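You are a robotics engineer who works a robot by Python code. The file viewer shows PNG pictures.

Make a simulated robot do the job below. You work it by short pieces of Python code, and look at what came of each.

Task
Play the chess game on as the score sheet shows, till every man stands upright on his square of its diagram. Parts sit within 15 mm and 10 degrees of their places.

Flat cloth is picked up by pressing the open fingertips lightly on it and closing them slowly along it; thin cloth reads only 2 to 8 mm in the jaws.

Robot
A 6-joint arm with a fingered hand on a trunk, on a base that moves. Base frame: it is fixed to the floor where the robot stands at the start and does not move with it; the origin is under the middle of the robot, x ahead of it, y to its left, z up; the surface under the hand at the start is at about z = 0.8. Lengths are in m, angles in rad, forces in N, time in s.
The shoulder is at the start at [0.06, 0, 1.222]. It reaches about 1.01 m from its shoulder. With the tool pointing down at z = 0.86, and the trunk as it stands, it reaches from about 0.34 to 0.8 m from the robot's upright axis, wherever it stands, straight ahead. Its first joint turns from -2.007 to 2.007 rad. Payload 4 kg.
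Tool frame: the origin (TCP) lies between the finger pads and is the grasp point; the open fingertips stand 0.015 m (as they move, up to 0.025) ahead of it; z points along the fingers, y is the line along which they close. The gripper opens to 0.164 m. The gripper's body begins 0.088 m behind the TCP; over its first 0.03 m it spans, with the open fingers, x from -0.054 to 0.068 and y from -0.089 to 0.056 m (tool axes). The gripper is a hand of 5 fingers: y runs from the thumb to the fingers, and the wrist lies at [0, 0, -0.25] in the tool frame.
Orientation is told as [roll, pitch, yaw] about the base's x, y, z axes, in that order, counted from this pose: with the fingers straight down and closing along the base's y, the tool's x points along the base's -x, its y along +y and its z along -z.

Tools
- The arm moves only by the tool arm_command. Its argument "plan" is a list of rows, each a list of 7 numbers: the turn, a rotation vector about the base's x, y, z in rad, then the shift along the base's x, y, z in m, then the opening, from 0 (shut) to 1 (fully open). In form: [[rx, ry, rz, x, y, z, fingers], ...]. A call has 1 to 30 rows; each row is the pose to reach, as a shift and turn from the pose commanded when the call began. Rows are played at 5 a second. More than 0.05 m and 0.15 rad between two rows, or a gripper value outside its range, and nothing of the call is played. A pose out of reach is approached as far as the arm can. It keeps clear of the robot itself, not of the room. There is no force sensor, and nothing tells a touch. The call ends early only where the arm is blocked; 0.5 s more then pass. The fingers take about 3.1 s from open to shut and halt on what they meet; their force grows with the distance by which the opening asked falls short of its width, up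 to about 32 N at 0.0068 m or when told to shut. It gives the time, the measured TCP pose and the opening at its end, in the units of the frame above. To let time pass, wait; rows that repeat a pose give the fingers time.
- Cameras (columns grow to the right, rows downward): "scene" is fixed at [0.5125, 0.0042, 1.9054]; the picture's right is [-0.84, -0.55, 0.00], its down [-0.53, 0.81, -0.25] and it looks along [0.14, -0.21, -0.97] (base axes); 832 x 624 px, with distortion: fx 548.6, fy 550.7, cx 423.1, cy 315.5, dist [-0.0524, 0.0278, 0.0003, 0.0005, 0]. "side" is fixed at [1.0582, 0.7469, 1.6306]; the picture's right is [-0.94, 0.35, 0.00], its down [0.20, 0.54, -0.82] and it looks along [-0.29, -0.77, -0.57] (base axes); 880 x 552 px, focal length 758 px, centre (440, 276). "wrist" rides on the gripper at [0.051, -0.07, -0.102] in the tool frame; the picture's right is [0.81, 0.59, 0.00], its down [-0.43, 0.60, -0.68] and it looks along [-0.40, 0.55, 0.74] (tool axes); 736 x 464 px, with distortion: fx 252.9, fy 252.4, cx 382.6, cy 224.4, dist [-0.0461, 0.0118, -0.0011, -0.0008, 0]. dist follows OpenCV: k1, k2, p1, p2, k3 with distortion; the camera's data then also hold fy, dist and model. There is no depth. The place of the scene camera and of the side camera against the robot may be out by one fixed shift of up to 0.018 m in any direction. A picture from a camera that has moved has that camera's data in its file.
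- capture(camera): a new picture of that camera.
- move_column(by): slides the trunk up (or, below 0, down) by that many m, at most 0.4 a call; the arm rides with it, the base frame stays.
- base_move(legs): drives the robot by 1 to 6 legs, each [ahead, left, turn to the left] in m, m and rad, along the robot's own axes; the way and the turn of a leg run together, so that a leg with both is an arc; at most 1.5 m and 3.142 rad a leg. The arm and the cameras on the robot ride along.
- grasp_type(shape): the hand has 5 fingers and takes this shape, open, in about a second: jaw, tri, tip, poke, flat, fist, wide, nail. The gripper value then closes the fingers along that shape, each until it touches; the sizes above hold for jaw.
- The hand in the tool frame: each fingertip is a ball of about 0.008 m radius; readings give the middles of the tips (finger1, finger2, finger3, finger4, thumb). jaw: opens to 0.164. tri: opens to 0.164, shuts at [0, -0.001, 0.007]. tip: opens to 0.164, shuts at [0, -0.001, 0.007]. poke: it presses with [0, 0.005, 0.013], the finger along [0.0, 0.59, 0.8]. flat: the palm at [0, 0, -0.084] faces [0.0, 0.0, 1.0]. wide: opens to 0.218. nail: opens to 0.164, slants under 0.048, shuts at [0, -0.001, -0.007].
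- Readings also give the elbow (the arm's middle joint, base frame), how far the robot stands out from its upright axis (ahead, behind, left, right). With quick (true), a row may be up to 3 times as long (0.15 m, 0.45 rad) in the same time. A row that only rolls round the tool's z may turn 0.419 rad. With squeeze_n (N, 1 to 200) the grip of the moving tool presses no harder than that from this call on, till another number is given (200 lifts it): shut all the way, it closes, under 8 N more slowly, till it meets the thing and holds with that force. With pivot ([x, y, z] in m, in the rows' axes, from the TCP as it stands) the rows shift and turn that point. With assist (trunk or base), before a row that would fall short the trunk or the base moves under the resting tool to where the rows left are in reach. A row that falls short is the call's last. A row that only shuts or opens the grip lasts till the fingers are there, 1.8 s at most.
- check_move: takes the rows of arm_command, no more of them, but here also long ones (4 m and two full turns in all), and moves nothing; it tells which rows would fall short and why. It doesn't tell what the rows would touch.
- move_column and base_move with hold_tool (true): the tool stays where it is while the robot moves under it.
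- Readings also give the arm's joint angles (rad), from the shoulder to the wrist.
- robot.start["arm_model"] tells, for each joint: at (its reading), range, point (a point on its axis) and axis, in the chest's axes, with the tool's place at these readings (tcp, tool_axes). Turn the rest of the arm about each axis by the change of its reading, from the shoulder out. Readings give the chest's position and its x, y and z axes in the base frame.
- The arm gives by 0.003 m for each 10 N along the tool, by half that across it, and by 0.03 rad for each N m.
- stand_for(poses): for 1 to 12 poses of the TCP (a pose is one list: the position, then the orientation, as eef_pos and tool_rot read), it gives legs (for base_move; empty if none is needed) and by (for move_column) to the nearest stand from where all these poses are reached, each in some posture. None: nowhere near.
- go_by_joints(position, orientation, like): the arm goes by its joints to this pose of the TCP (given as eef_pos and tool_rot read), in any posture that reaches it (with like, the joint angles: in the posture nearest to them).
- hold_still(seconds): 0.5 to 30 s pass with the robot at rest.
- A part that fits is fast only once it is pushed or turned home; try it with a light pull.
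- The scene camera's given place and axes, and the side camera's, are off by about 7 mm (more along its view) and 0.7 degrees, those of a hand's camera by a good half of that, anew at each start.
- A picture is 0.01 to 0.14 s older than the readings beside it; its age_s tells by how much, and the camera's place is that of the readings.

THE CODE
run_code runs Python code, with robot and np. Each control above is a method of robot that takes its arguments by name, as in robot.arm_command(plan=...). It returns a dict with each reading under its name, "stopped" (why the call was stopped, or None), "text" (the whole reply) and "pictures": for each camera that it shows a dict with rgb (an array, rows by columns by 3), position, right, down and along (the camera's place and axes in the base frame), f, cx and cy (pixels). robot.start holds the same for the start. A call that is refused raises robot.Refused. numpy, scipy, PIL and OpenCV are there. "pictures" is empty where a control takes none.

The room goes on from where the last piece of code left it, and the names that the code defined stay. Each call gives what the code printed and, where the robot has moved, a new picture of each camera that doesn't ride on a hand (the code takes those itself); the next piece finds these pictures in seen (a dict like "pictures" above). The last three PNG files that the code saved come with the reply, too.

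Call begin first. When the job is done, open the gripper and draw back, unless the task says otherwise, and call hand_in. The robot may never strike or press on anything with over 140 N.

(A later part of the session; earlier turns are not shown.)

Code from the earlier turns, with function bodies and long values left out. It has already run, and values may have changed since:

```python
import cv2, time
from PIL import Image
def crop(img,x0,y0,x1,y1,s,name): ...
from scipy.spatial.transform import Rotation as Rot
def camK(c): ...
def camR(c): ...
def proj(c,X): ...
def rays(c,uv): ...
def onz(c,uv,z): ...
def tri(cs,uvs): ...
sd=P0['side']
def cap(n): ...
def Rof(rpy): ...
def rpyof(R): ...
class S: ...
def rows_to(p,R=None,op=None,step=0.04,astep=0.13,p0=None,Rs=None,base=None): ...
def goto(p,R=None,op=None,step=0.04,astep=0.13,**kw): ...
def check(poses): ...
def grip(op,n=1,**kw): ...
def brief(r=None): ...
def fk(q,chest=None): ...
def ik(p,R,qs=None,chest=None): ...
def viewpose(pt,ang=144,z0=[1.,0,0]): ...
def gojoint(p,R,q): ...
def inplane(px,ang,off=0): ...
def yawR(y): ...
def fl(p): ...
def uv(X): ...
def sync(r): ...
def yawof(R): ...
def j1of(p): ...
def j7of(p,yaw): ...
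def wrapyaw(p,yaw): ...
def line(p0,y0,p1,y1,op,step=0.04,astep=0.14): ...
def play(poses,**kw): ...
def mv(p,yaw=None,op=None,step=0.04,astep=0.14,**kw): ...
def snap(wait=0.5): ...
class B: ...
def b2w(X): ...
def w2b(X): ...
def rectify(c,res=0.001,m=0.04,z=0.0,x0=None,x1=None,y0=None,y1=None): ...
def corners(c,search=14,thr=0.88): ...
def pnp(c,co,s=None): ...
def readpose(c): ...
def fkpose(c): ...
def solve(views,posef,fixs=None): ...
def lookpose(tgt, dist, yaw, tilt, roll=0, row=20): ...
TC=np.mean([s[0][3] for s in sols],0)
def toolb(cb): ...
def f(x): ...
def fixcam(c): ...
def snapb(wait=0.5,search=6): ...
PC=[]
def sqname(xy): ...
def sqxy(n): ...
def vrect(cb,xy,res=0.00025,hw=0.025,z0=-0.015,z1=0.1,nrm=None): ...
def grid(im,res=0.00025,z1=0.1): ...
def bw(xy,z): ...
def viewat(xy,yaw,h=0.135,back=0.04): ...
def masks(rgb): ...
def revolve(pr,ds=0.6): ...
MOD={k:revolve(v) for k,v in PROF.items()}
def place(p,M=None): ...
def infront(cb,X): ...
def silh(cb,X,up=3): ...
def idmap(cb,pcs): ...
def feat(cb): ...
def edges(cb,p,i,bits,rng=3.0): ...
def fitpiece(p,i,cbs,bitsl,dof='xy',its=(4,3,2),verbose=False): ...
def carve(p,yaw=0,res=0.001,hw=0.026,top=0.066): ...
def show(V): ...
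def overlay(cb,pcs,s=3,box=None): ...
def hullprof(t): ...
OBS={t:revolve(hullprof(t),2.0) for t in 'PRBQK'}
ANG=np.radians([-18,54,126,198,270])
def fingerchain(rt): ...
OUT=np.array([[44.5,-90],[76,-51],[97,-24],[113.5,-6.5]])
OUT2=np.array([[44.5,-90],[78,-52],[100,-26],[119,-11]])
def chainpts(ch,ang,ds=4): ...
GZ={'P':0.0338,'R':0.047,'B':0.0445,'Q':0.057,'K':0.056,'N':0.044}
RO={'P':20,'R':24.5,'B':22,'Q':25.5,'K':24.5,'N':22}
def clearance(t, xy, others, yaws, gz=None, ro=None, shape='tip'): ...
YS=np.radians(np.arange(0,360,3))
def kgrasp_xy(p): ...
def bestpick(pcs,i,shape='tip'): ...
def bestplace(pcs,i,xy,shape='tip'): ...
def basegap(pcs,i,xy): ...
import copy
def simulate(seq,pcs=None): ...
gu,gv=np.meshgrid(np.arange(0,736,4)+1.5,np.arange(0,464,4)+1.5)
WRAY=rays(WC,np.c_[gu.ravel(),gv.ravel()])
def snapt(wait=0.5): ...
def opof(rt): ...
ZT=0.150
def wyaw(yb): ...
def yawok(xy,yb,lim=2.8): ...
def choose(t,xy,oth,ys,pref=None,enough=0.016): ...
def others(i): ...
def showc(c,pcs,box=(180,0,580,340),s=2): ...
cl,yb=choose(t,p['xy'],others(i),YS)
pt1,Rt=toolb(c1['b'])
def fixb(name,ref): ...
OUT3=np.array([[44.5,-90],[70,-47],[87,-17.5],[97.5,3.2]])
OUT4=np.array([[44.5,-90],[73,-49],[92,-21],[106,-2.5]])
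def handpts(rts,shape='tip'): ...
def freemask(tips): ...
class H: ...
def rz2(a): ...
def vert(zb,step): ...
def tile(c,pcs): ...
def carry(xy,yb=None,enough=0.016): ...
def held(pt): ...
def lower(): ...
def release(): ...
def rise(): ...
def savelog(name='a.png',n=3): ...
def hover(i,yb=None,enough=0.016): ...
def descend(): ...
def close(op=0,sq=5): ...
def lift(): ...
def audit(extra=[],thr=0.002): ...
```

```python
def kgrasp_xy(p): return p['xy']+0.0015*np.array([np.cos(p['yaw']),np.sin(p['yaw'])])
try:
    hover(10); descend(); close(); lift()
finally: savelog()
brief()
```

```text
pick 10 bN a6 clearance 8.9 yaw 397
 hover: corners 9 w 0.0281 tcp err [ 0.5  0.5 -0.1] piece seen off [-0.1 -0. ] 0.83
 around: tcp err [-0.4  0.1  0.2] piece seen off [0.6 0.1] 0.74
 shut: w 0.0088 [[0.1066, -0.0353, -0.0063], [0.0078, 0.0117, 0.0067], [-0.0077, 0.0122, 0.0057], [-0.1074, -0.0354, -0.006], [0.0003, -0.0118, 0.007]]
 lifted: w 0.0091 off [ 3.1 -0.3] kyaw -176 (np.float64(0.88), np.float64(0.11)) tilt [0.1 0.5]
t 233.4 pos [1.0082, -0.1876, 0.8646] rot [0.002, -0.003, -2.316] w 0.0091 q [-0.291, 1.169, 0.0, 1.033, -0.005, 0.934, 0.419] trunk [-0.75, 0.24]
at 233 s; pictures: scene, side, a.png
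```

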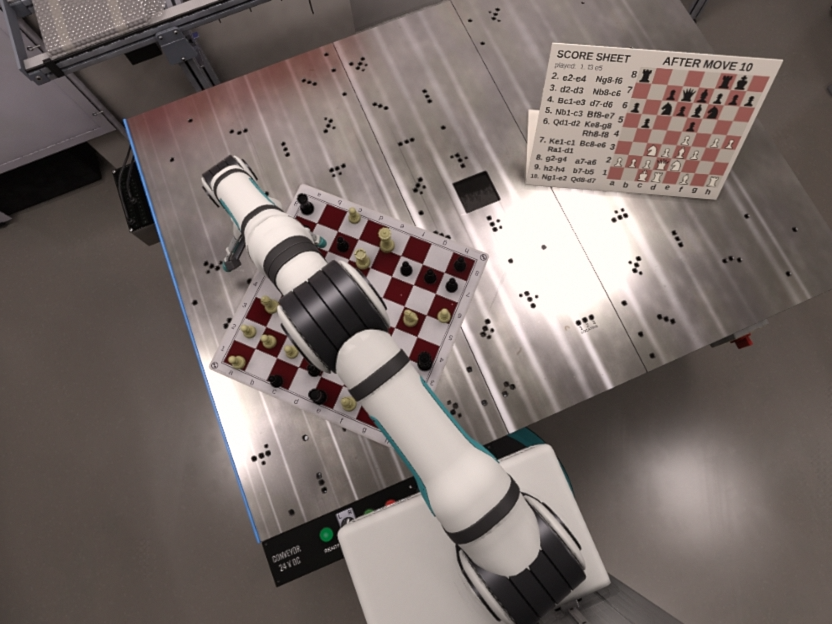

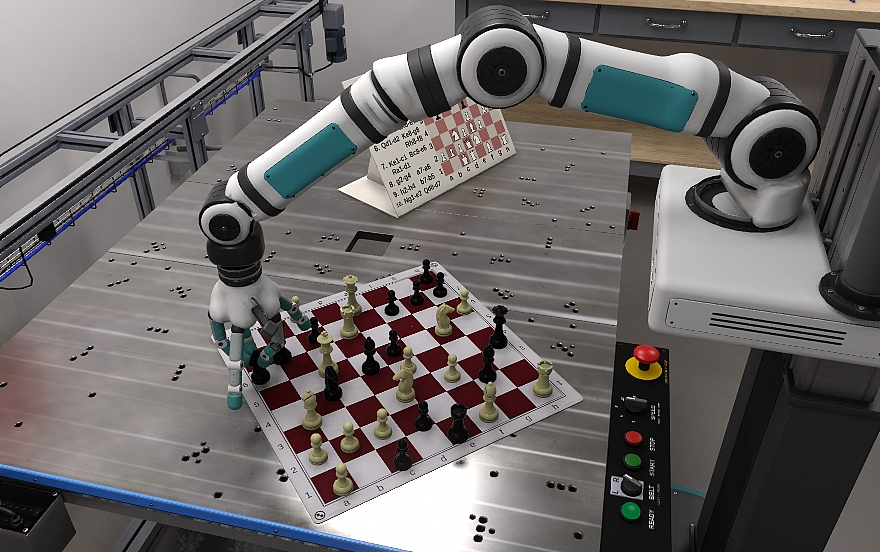

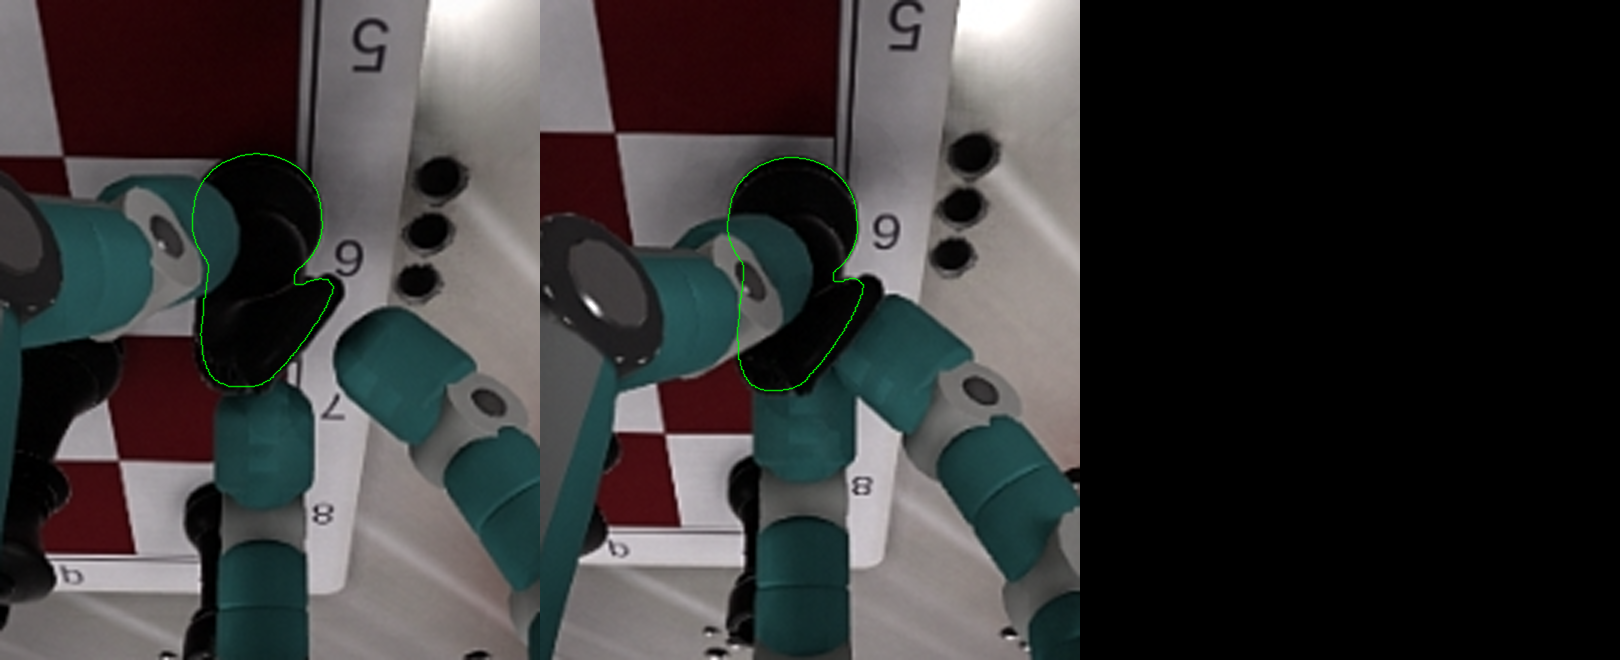

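```python
OBS['N']=MOD['N'][::12]*[1.15,1.05,1.02]
SEQ=[(10,'f6'),(22,'g1'),(25,'d3'),(12,'c6'),(17,'e3'),(6,'a4'),(27,'d6'),(15,'c3'),(13,'e7'),(2,'d2'),(4,'g8'),(28,'f8'),(26,'b8'),(11,'c1'),(6,'d1'),(29,'e6'),(16,'g4'),(26,'a6'),(24,'h6'),(1,'h4'),(18,'b5'),(22,'e2'),(24,'d7')]
def stateat(k0,k1):
    pcs=copy.deepcopy(PC)
    for i,sq in SEQ[k0:k1]: pcs[i]['xy']=sqxy(sq)
    return pcs
def knightopts(k0,later):
    i,sq=SEQ[k0]; xy=sqxy(sq); ys=np.radians(np.arange(0,360,9)); c=clearance('N',xy,others(i),ys)
    for y,cl in zip(ys,c):
        if cl<0.007 or not yawok(xy,y): continue
        out=[]
        for nm in later:
            k=[n for n,(a,b) in enumerate(SEQ) if b==nm][-1]; pcs=stateat(k0,k); pcs[i]['yaw']=y+H.kyaw; out.append(round(bestplace(pcs,SEQ[k][0],sqxy(nm))[0]*1000,1))
        print('yaw',round(np.degrees(y)),'snout',round(np.degrees(y+H.kyaw)%360),'cl',round(cl*1000,1),[float(o) for o in out])
knightopts(0,['e6','e7'])
```

```text
yaw 0 snout 184 cl 7.3 [7.2, 11.3]
yaw 63 snout 247 cl 8.3 [7.7, 11.3]
yaw 72 snout 256 cl 11.2 [7.3, 11.3]
yaw 81 snout 265 cl 18.3 [7.2, 11.3]
yaw 90 snout 274 cl 22.0 [7.2, 11.3]
yaw 99 snout 283 cl 20.8 [7.2, 11.3]
yaw 108 snout 292 cl 12.9 [7.2, 11.3]
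yaw 306 snout 130 cl 8.5 [7.2, 10.6]
yaw 351 snout 175 cl 9.8 [7.2, 11.3]
at 233 s; pictures: none, as the robot has not moved
```

```python
try:
    carry(sqxy('f6'),np.radians(90)); lower(); release(); rise(); audit()
finally: savelog()
```

```text
place clearance 22.0 yaw 90 gap 21
 above: w 0.0091 tcp err [0.2 0.  0.8] in-hand shift [0.3 0. ] 0.93
 low: corners 13 tcp err [-0.2  0.6 -0.2]
 down: dz 0.6 w 0.0084
 released: w 0.0261 off square [ 1.6 -1.2] off hand [1.2 1.9] (np.float64(0.77), np.float64(0.38))
 audit: moved [] unclear ['bNf6']
at 248 s; pictures: scene, side, a.png
```

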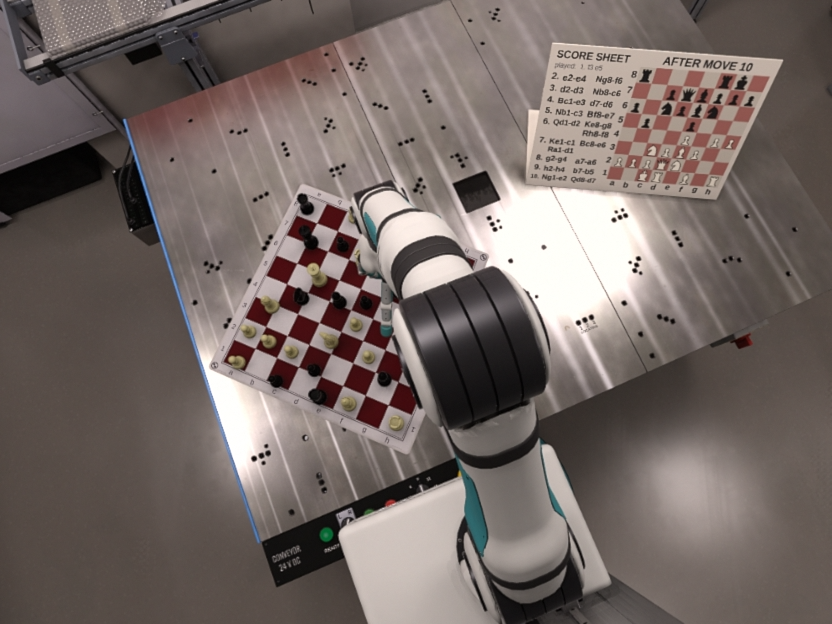

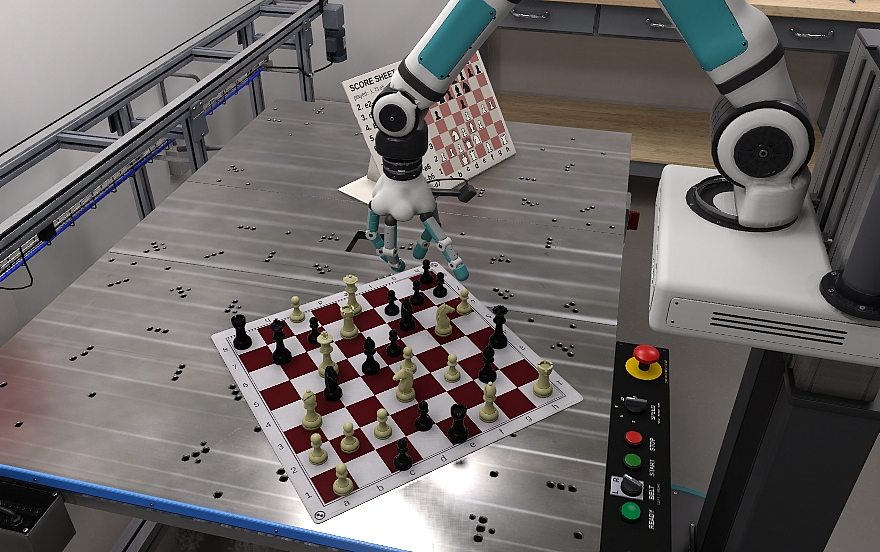

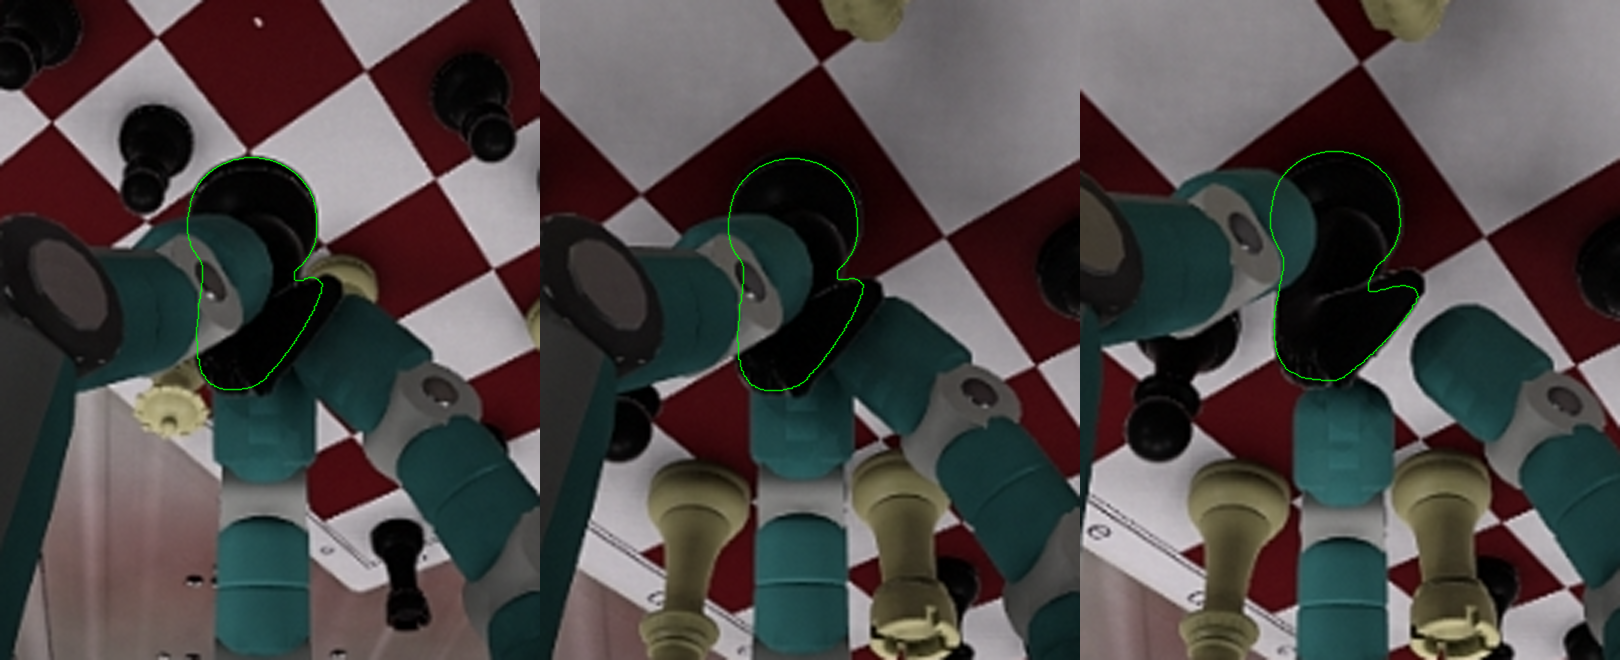

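```python
def bestpick(pcs,i,shape='tip'):
    p=pcs[i]; t=p['t'][1]; oth=[q for k,q in enumerate(pcs) if k!=i]
    ys=YS if t!='N' else p['yaw']+np.radians([0,180])
    c=clearance(t,p['xy'],oth,ys,shape=shape); k=np.argmax(c); return c[k],ys[k]
def simulate(seq,pcs=None):
    pcs=copy.deepcopy(pcs or PC)
    for i,sq in seq:
        xy=sqxy(sq); a,ya=bestpick(pcs,i); b,yb=bestplace(pcs,i,xy)
        ms=[ik(bw(x,z),yawR(-2.19),[j1of(bw(x,z)),0.7,0,1.8,0,0.6,0])[1:] for x in (pcs[i]['xy'],xy) for z in (0.04,0.17)]
        print(i,pcs[i]['t'],sqname(pcs[i]['xy']),'->',sq,'pick %.1f place %.1f gap %.0f ik %.4f %.2f'%(a*1000,b*1000,basegap(pcs,i,xy),max(m[0] for m in ms),min(m[1] for m in ms)))
        pcs[i]['yaw']=pcs[i].get('yaw',0)+yb-ya; pcs[i]['xy']=xy
SEQ=[(22,'a5'),(25,'d3'),(12,'c6'),(17,'e3'),(6,'a4'),(27,'d6'),(22,'c3'),(13,'e7'),(2,'d2'),(4,'g8'),(28,'f8'),(26,'b8'),(11,'c1'),(6,'d1'),(29,'e6'),(16,'g4'),(26,'a6'),(24,'h6'),(1,'h4'),(18,'b5'),(15,'e2'),(24,'d7')]
simulate(SEQ)
```

```text
22 wN d3 -> a5 pick 16.7 place 23.9 gap 52 ik 0.0000 0.42
25 wP a1 -> d3 pick 22.6 place 16.0 gap 43 ik 0.0000 0.57
12 bN b4 -> c6 pick 6.7 place 10.7 gap 12 ik 0.0000 0.55
17 wB a3 -> e3 pick 25.5 place 10.5 gap 22 ik 0.0000 0.43
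6 wR d7 -> a4 pick 12.7 place 21.0 gap 21 ik 0.0000 0.47
27 bP d2 -> d6 pick 18.8 place 11.2 gap 23 ik 0.0000 0.47
22 wN a5 -> c3 pick 19.8 place 12.7 gap 23 ik 0.0000 0.42
13 bB d5 -> e7 pick 13.2 place 11.3 gap 7 ik 0.0000 0.63
2 wQ e8 -> d2 pick 15.6 place 17.2 gap 22 ik 0.0000 0.52
4 bK b7 -> g8 pick 24.0 place 18.0 gap 19 ik 0.0000 0.40
28 bR e1 -> f8 pick 16.8 place 14.4 gap 19 ik 0.0000 0.33
26 bP c1 -> b8 pick 18.4 place 19.3 gap 24 ik 0.0000 0.31
11 wK c5 -> c1 pick 16.5 place 13.8 gap 19 ik 0.0000 0.57
6 wR a4 -> d1 pick 52.4 place 6.1 gap 20 ik 0.0000 0.47
29 bB g2 -> e6 pick 20.5 place 7.7 gap 21 ik 0.0000 0.12
16 wP h6 -> g4 pick 16.4 place 16.7 gap 26 ik 0.0000 0.26
26 bP b8 -> a6 pick 19.3 place 41.6 gap 70 ik 0.0000 0.31
24 bQ h4 -> h6 pick 27.3 place 23.0 gap 23 ik 0.0000 0.08
1 wP c8 -> h4 pick 28.4 place 23.6 gap 24 ik 0.0000 0.15
18 bP h8 -> b5 pick 13.6 place 22.4 gap 43 ik 0.0000 0.52
15 wN g5 -> e2 pick -5.3 place 6.1 gap 20 ik 0.0000 0.36
24 bQ h6 -> d7 pick 32.7 place 12.2 gap 20 ik 0.0000 0.39
at 248 s; pictures: none, as the robot has not moved
```

```python
SEQ=[(22,'a5'),(25,'d3'),(12,'c6'),(17,'e3'),(6,'a4'),(27,'d6'),(15,'c3'),(13,'e7'),(2,'d2'),(4,'g8'),(28,'f8'),(26,'b8'),(11,'c1'),(6,'d1'),(29,'e6'),(16,'g4'),(26,'a6'),(24,'h6'),(1,'h4'),(18,'b5'),(22,'e2'),(24,'d7')]
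simulate(SEQ)
try:
    hover(22); descend(); close(); lift()
finally: savelog()
for y in range(0,360,15):
    yy=np.radians(y); cl=clearance('N',sqxy('a5'),others(22),[yy])[0]
    if cl<0.01 or not yawok(sqxy('a5'),yy): continue
    pcs=stateat(0,20); pcs[22]['yaw']=yy+H.kyaw; a=bestpick(pcs,22)[0]
    pcs=stateat(0,2); pcs[22]['yaw']=yy+H.kyaw; b=bestpick(pcs,12)[0]
    print(y,round(np.degrees(yy+H.kyaw)%360),np.round(np.array([cl,a,b])*1000,1))
```

```text
22 wN d3 -> a5 pick 16.7 place 23.9 gap 52 ik 0.0000 0.42
25 wP a1 -> d3 pick 22.6 place 16.0 gap 43 ik 0.0000 0.57
12 bN b4 -> c6 pick 6.7 place 10.7 gap 12 ik 0.0000 0.55
17 wB a3 -> e3 pick 25.5 place 10.5 gap 22 ik 0.0000 0.43
6 wR d7 -> a4 pick 12.7 place 21.0 gap 21 ik 0.0000 0.47
27 bP d2 -> d6 pick 18.8 place 11.2 gap 23 ik 0.0000 0.47
15 wN g5 -> c3 pick 18.6 place 12.7 gap 23 ik 0.0000 0.38
13 bB d5 -> e7 pick 13.2 place 11.3 gap 7 ik 0.0000 0.63
2 wQ e8 -> d2 pick 15.6 place 17.2 gap 22 ik 0.0000 0.52
4 bK b7 -> g8 pick 24.0 place 18.0 gap 19 ik 0.0000 0.40
28 bR e1 -> f8 pick 16.8 place 14.4 gap 19 ik 0.0000 0.33
26 bP c1 -> b8 pick 18.4 place 19.3 gap 24 ik 0.0000 0.31
11 wK c5 -> c1 pick 13.1 place 13.8 gap 19 ik 0.0000 0.57
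6 wR a4 -> d1 pick 21.7 place 6.1 gap 20 ik 0.0000 0.47
29 bB g2 -> e6 pick 20.5 place 7.7 gap 21 ik 0.0000 0.12
16 wP h6 -> g4 pick 29.9 place 17.6 gap 36 ik 0.0000 0.26
26 bP b8 -> a6 pick 19.3 place 17.0 gap 23 ik 0.0000 0.31
24 bQ h4 -> h6 pick 32.8 place 26.0 gap 23 ik 0.0000 0.08
1 wP c8 -> h4 pick 28.4 place 25.9 gap 24 ik 0.0000 0.15
18 bP h8 -> b5 pick 13.6 place 16.8 gap 23 ik 0.0000 0.52
22 wN a5 -> e2 pick 15.0 place 6.1 gap 20 ik 0.0000 0.36
24 bQ h6 -> d7 pick 32.7 place 12.2 gap 20 ik 0.0000 0.39
pick 22 wN d3 clearance 16.7 yaw 346
 hover: corners 16 w 0.0261 tcp err [ 0.   0.9 -0.2] piece seen off [-0.1  0.1] 0.84
 around: tcp err [ 0.8 -0.8  0. ] piece seen off [ 0.3 -0.2] 0.81
 shut: w 0.0101 [[0.1002, -0.0323, -0.0013], [0.0079, 0.0108, 0.0073], [-0.0079, 0.0112, 0.0072], [-0.0998, -0.0329, -0.0006], [-0.0007, -0.012, 0.0053]]
 lifted: w 0.0101 off [-0.4 -0.5] kyaw -177 (np.float64(0.89), np.float64(0.15)) tilt [-1.2 -1.1]
60 243 [13.9 12.4  6.7]
195 18 [16.4  9.2  6.7]
270 93 [22.9 15.   6.7]
at 258 s; pictures: scene, side, a.png
```

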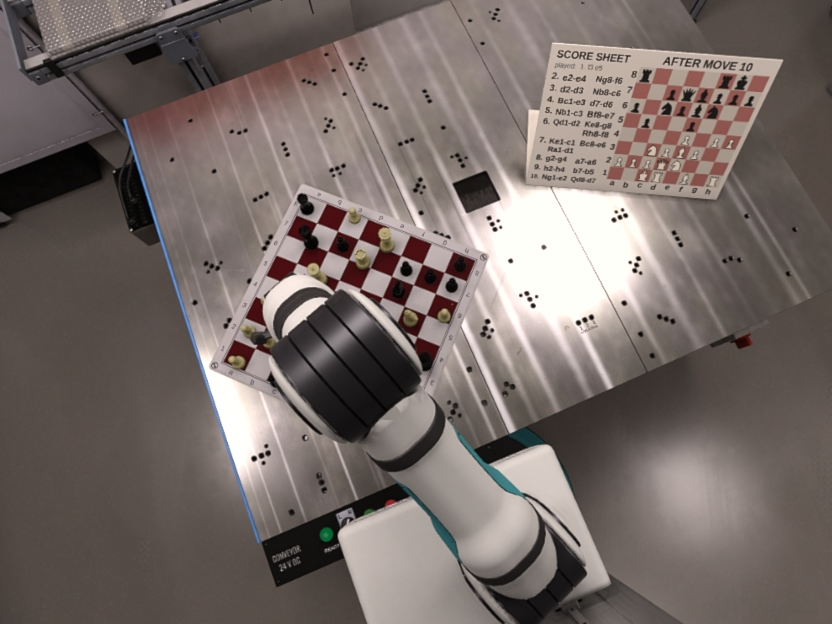

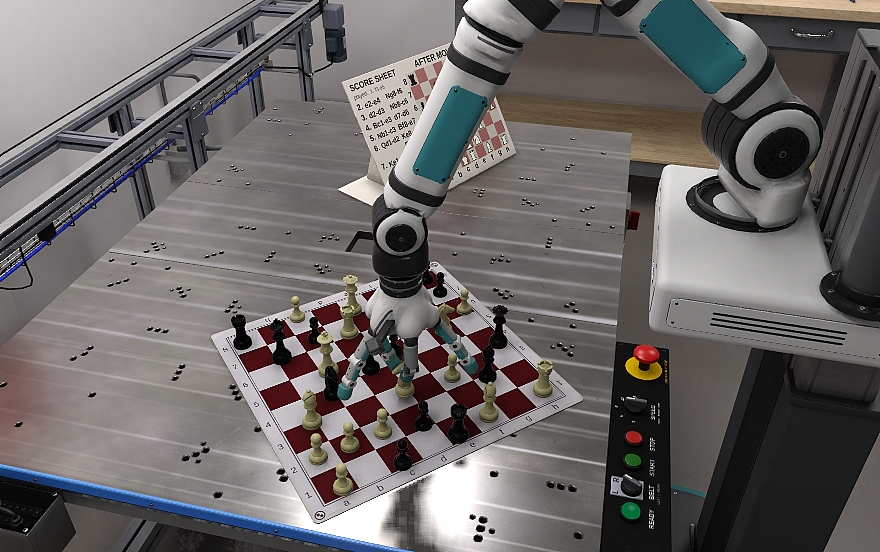

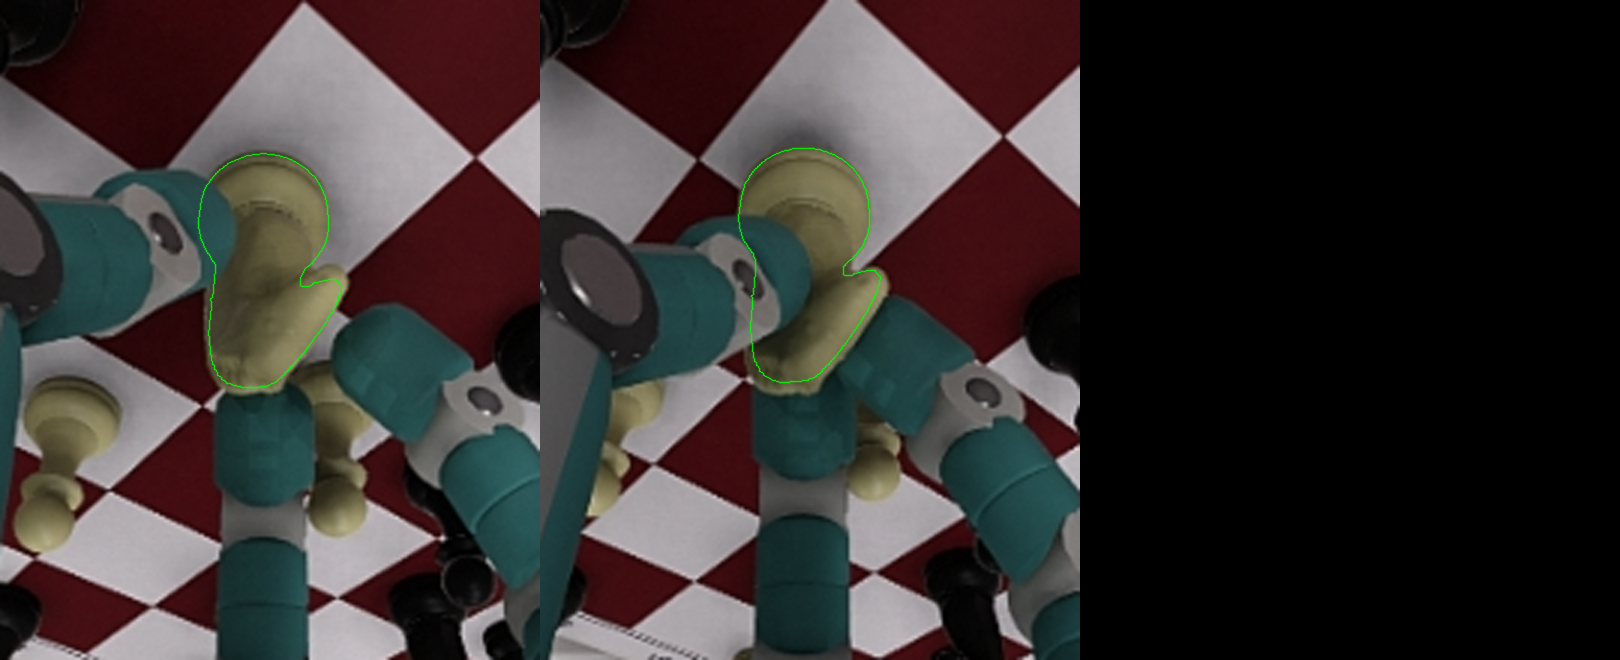

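```python
def domove(i,sq,ypick=None,yplace=None):
    hover(i,ypick); descend(); close(); lift(); carry(sqxy(sq) if isinstance(sq,str) else sq,yplace); lower(); release(); rise(); audit()
try:
    carry(sqxy('a5'),np.radians(270)); lower(); release(); rise(); audit(); savelog('a.png')
    domove(25,'d3')
finally: savelog('b.png')
```

```text
place clearance 22.9 yaw 270 gap 52
 above: w 0.01 tcp err [ 1.  -0.  -0.5] in-hand shift [-0.3 -0.2] 0.87
 low: corners 9 tcp err [-0.2  0.3 -1.1]
 down: dz -0.0 w 0.0083
 released: w 0.0284 off square [ 0.1 -1.5] off hand [-0.4 -1. ] (np.float64(0.78), np.float64(0.2))
 audit: moved [] unclear ['wPc8', 'bPg7']
pick 25 wP a1 clearance 22.6 yaw 282
 hover: corners 8 w 0.0262 tcp err [ 0.8  0.3 -0.6] piece seen off [0.1 0.1] 1.0
 around: tcp err [-0.8 -0.3  0.6] piece seen off [ 0.3 -0.2] 0.98
 shut: w 0.0103 [[0.103, -0.0336, -0.0022], [0.0074, 0.0106, 0.006], [-0.0068, 0.0097, 0.0063], [-0.1011, -0.0326, -0.0009], [0.0003, -0.0127, 0.0061]]
 lifted: w 0.0108 off [-0.9 -0.8] kyaw -282 (np.float64(1.0), np.float64(0.16)) tilt [4.8 0.1]
place clearance 16.0 yaw 351 gap 43
 above: w 0.0104 tcp err [ 0.1 -0.2 -0.4] in-hand shift [-0.2 -0.2] 0.98
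 low: corners 14 tcp err [ 0.8  0.1 -0.4]
 down: dz 0.3 w 0.0103
 released: w 0.0259 off square [-0.4  0.5] off hand [-0.8 -0.2] (np.float64(1.0), np.float64(0.16))
 audit: moved [] unclear ['bPc7', 'bPh7', 'bNf6', 'bPh8']
at 295 s; pictures: scene, side, a.png, b.png
```

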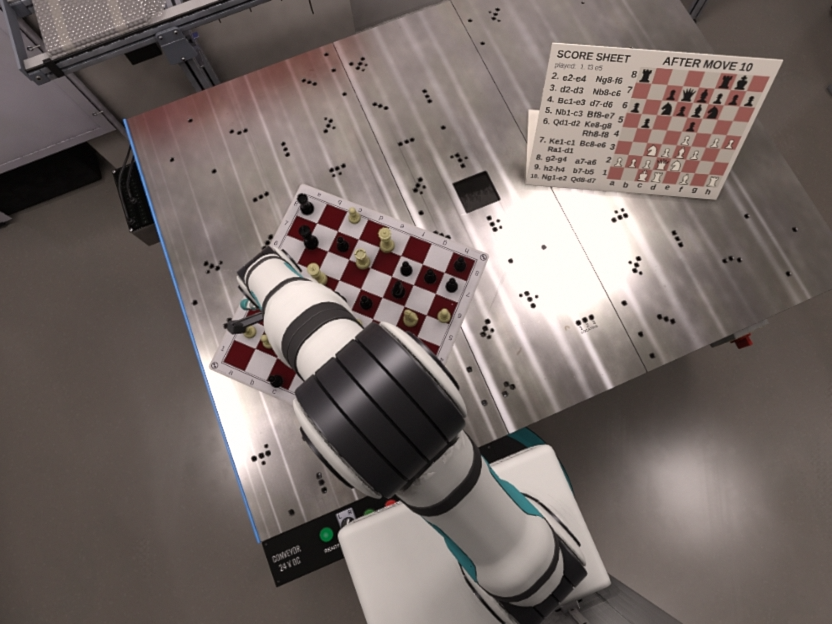

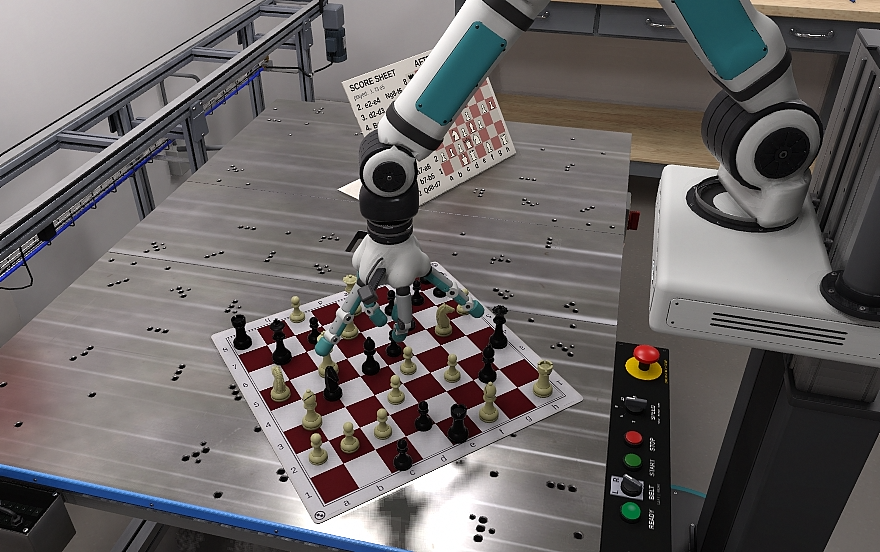

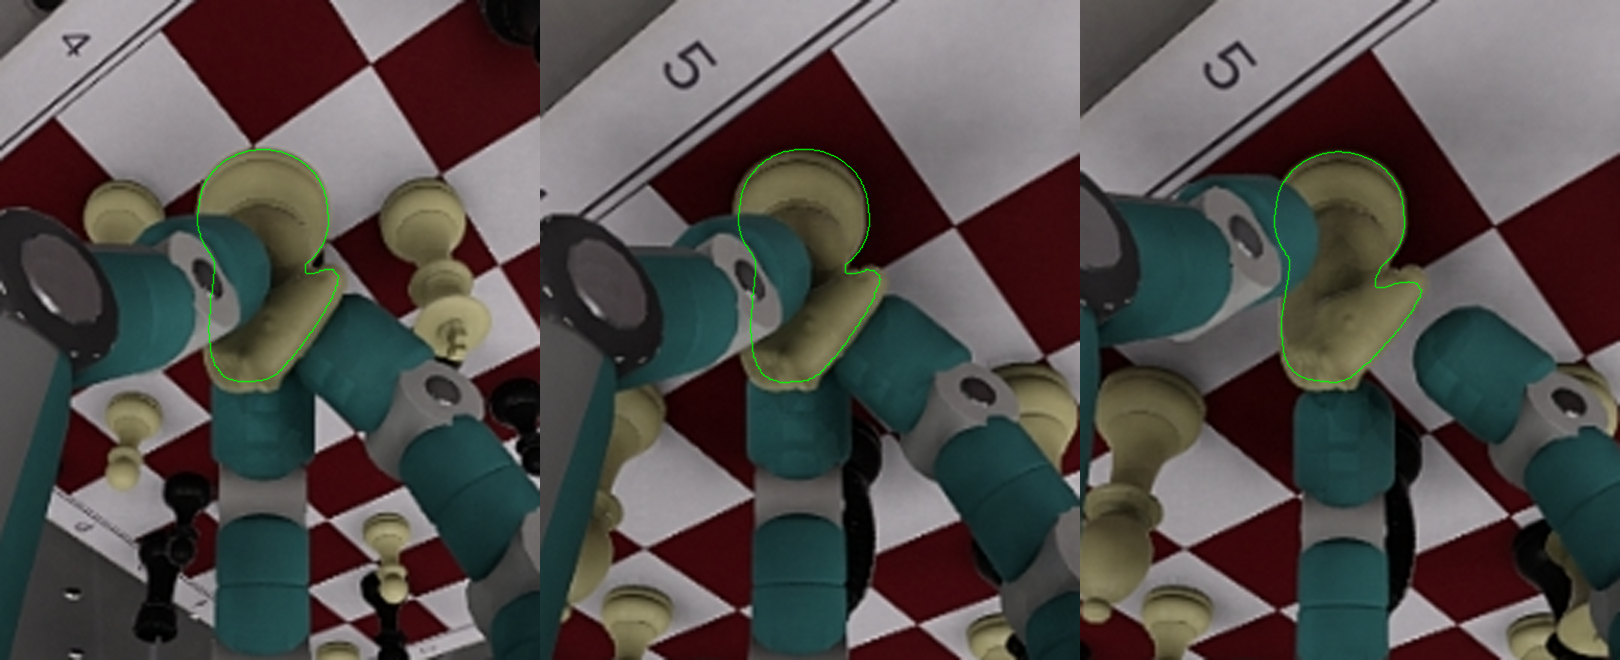

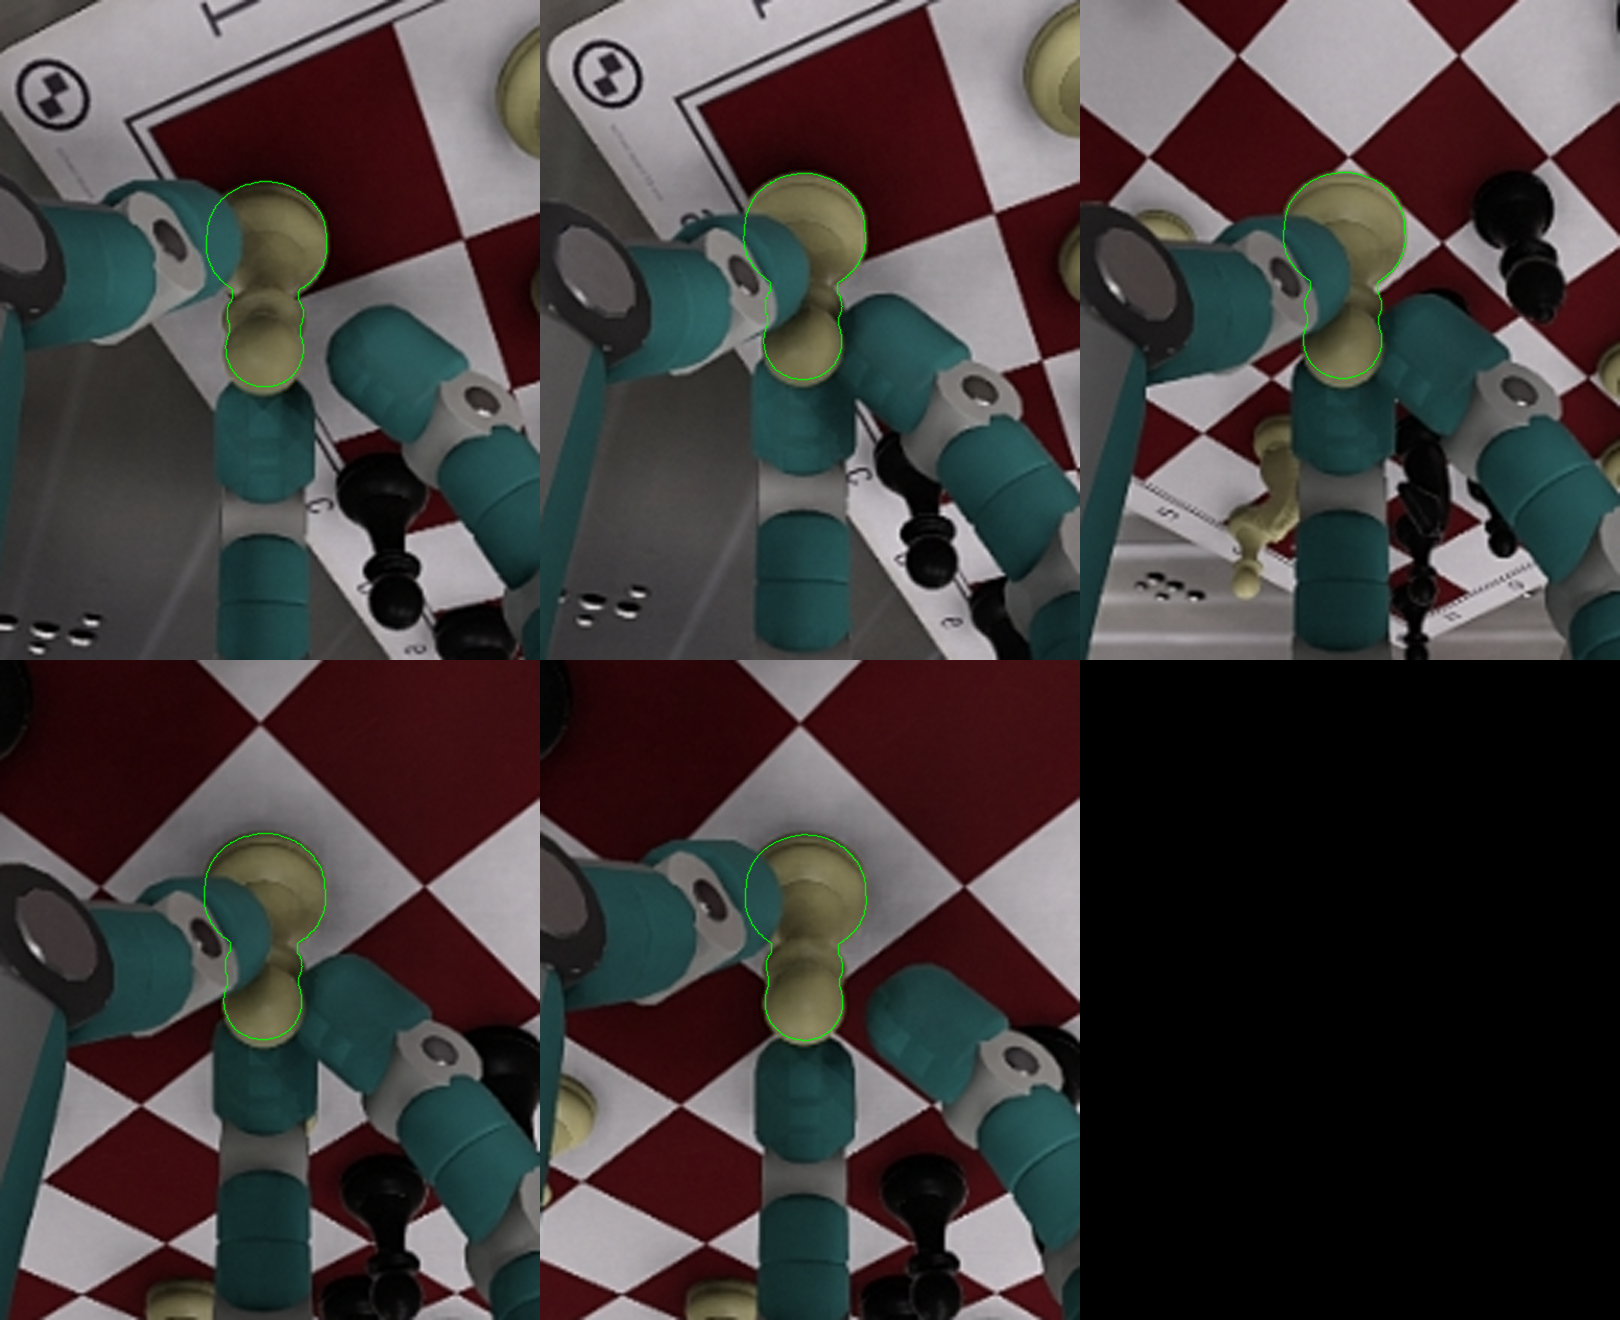

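```python
p=PC[12]; offs=np.array([-15,-10,-5,0,5,10,15])
for b in (0,180): print(b,np.round(clearance('N',kgrasp_xy(p),others(12),p['yaw']+np.radians(b+offs))*1000,1),yawok(p['xy'],p['yaw']+np.radians(b)))
c=clearance('N',sqxy('c6'),others(12),YS); print([(int(round(np.degrees(y))),round(float(x)*1000,1),bool(yawok(sqxy('c6'),y))) for y,x in zip(YS,c) if x>0.005])
```

```text
0 [-3.9 -9.8 -9.8 -5.1  0.6  0.2 -3.1] True
180 [ 2.5 -1.1  0.3  6.   7.9 10.3  8. ] True
[(21, 5.2, True), (48, 5.4, True), (75, 5.2, True), (78, 7.9, True), (81, 6.3, True), (237, 5.2, False), (240, 6.8, False), (243, 6.3, False), (246, 5.9, False), (273, 5.7, True), (276, 6.5, True), (279, 7.7, True), (282, 9.0, True), (285, 10.4, True), (288, 10.7, True), (291, 9.4, True), (294, 7.9, True), (297, 6.3, True)]
at 295 s; pictures: none, as the robot has not moved
```

```python
def savelog(name='a.png',n=5):
    L=H.log[-10:]; H.log=[]
    if not L: return
    L=[cv2.resize(x,None,fx=2/3,fy=2/3,interpolation=cv2.INTER_AREA) for x in L]; n=min(n,len(L))
    L=L+[np.zeros_like(L[0])]*(-len(L)%n); Image.fromarray(np.vstack([np.hstack(L[k:k+n]) for k in range(0,len(L),n)])).save(name)
try:
    domove(12,'c6',PC[12]['yaw']+np.radians(188),np.radians(287))
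finally: savelog('a.png')
```

```text
pick 12 bN b4 clearance 9.3 yaw 464
 hover: corners 11 w 0.0282 tcp err [-0.3  0.4 -0.2] piece seen off [-0.   0.2] 0.78
 around: tcp err [ 0.3  0.3 -0.4] piece seen off [-0.1  0.3] 0.71
 shut: w 0.0099 [[0.1047, -0.0339, -0.0028], [0.0072, 0.0107, 0.0062], [-0.007, 0.0098, 0.0066], [-0.1056, -0.0356, -0.0052], [0.0002, -0.0132, 0.0074]]
 lifted: w 0.0096 off [ 0.4 -0.9] kyaw -180 (np.float64(0.74), np.float64(0.23)) tilt [ 2.3 -0.5]
place clearance 11.2 yaw 287 gap 12
 above: w 0.0087 tcp err [0.1 0.2 0. ] in-hand shift [-0.8  0. ] 0.76
 low: corners 15 tcp err [ 0.3 -0.8 -0.2]
 down: dz 0.4 w 0.0091
 released: w 0.0276 off square [ 0.5 -0. ] off hand [-0.9 -1. ] (np.float64(0.84), np.float64(0.27))
 audit: moved [] unclear ['bPg7']
at 322 s; pictures: scene, side, a.png
```

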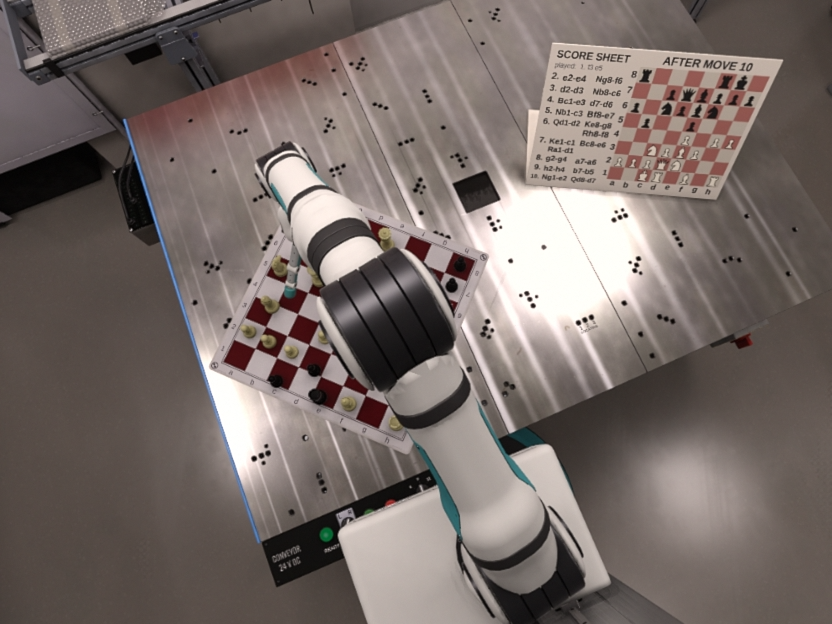

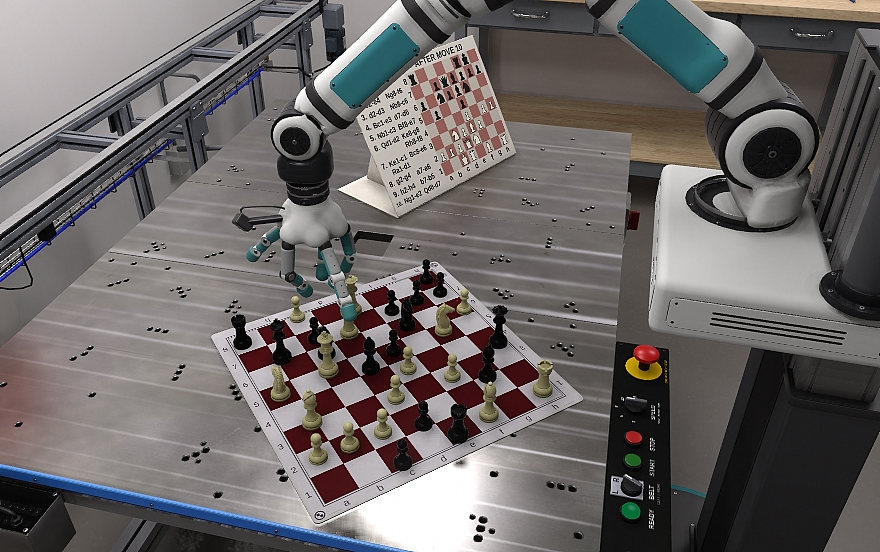

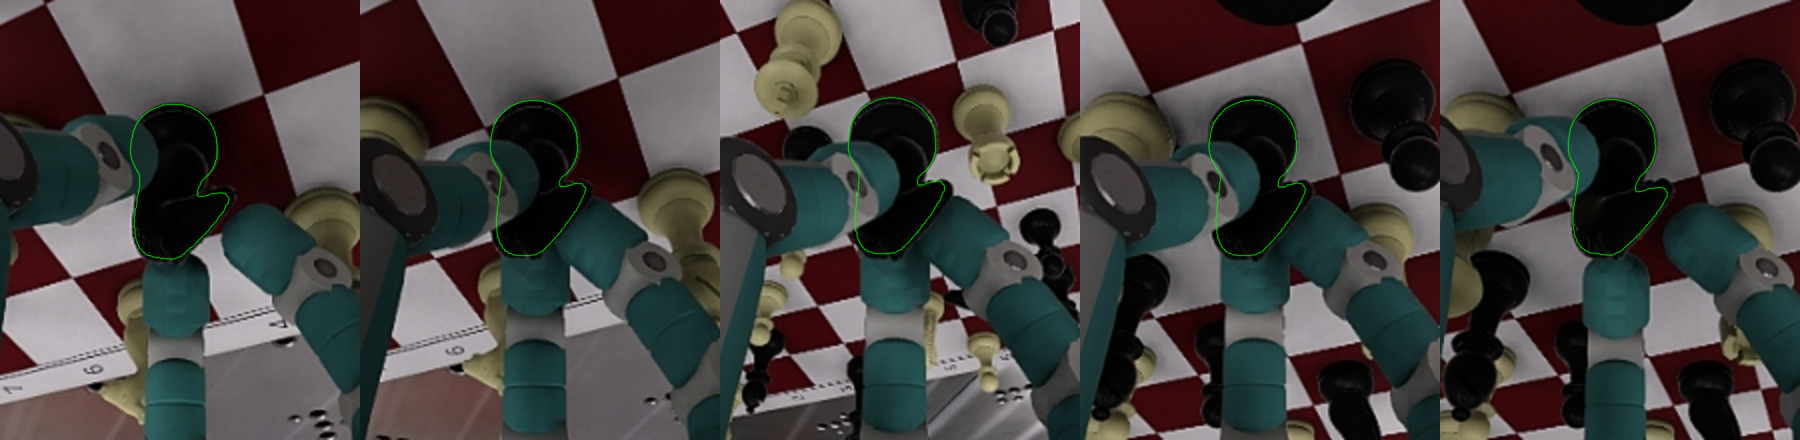

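```python
print([np.degrees(PC[i]['yaw'])%360 for i in (10,12,22)])
PC[10]['yaw']=np.radians(272); PC[12]['yaw']=np.radians(107); PC[22]['yaw']=np.radians(92)
RO['B']=23
try:
    hover(17); descend(); close(); lift()
finally: savelog('a.png')
```

```text
[np.float64(258.3505883161365), np.float64(100.07191248485496), np.float64(83.11523420878018)]
pick 17 wB a3 clearance 19.7 yaw 291
 hover: corners 10 w 0.0293 tcp err [ 0.6  0.9 -1.2] piece seen off [0.4 0.1] 1.0
 around: tcp err [-0.1 -1.2  0.3] piece seen off [ 0.1 -0.1] 1.0
 shut: w 0.0107 [[0.1017, -0.0339, -0.0031], [0.0095, 0.0128, 0.0072], [-0.0086, 0.0124, 0.0069], [-0.1018, -0.0331, -0.0027], [0.0001, -0.012, 0.0062]]
 lifted: w 0.0105 off [0.3 2.5] kyaw -291 (np.float64(0.96), np.float64(0.2)) tilt [-0.3 -1.3]
at 332 s; pictures: scene, side, a.png
```

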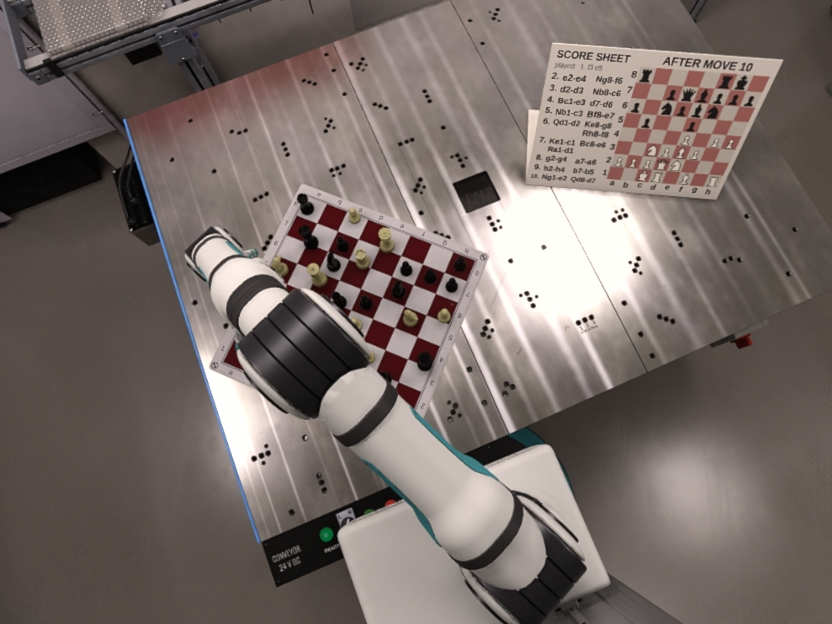

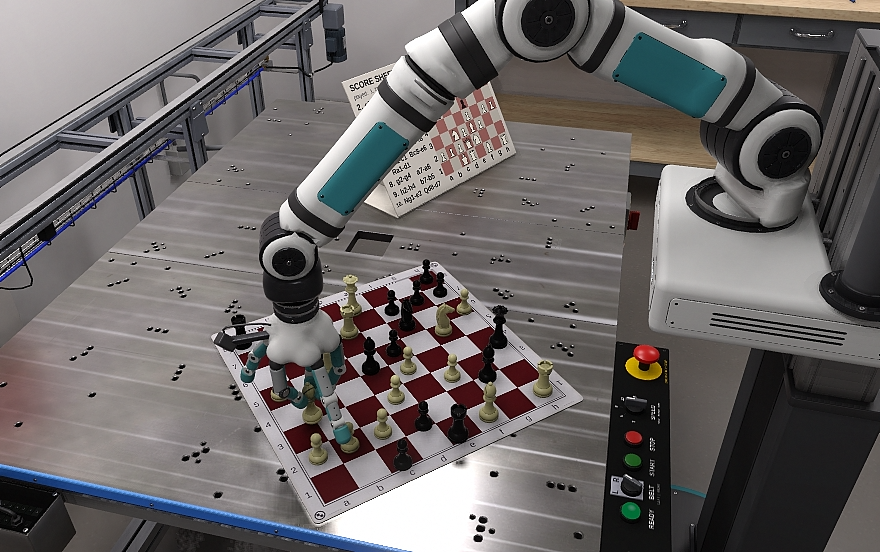

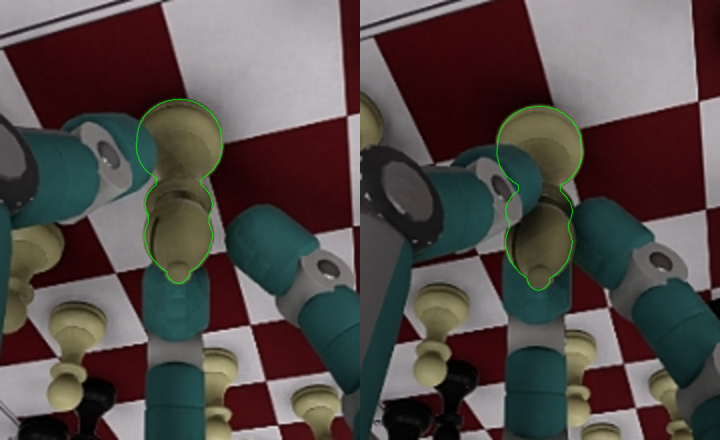

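```python
RO['R']=25.5
try:
    carry(sqxy('e3')); lower(); release(); rise(); audit()
    hover(6); descend(); close(); lift()
finally: savelog('a.png')
```

```text
place clearance 10.5 yaw 207 gap 22
 above: w 0.011 tcp err [-1.1 -0.7 -0.1] in-hand shift [0.  0.7] 0.98
 low: corners 14 tcp err [-0.4 -0.8 -0.4]
 down: dz 0.3 w 0.011
 released: w 0.0299 off square [0.6 2.3] off hand [ 1.5 -0.6] (np.float64(0.99), np.float64(0.19))
 audit: moved [] unclear ['bPc7', 'wRd7', 'bPf7', 'bPg7', 'bPh7', 'bNf6', 'bNc6', 'wNg5', 'wPh6', 'bPh8']
pick 6 wR d7 clearance 12.1 yaw 48
 hover: corners 10 w 0.0344 tcp err [ 0.6  0.7 -0.3] piece seen off [ 0.1 -0.1] 0.96
 around: tcp err [ 0.2 -0.1  0.3] piece seen off [-0.  -0.1] 0.94
 shut: w 0.0182 [[0.1001, -0.0327, -0.0015], [0.0096, 0.0142, 0.0072], [-0.0112, 0.0147, 0.0069], [-0.1009, -0.0335, -0.0017], [0.0007, -0.0174, 0.0066]]
 lifted: w 0.0182 off [-0.2  0.3] kyaw -48 (np.float64(0.92), np.float64(0.17)) tilt [-1.4  0.4]
at 363 s; pictures: scene, side, a.png
```

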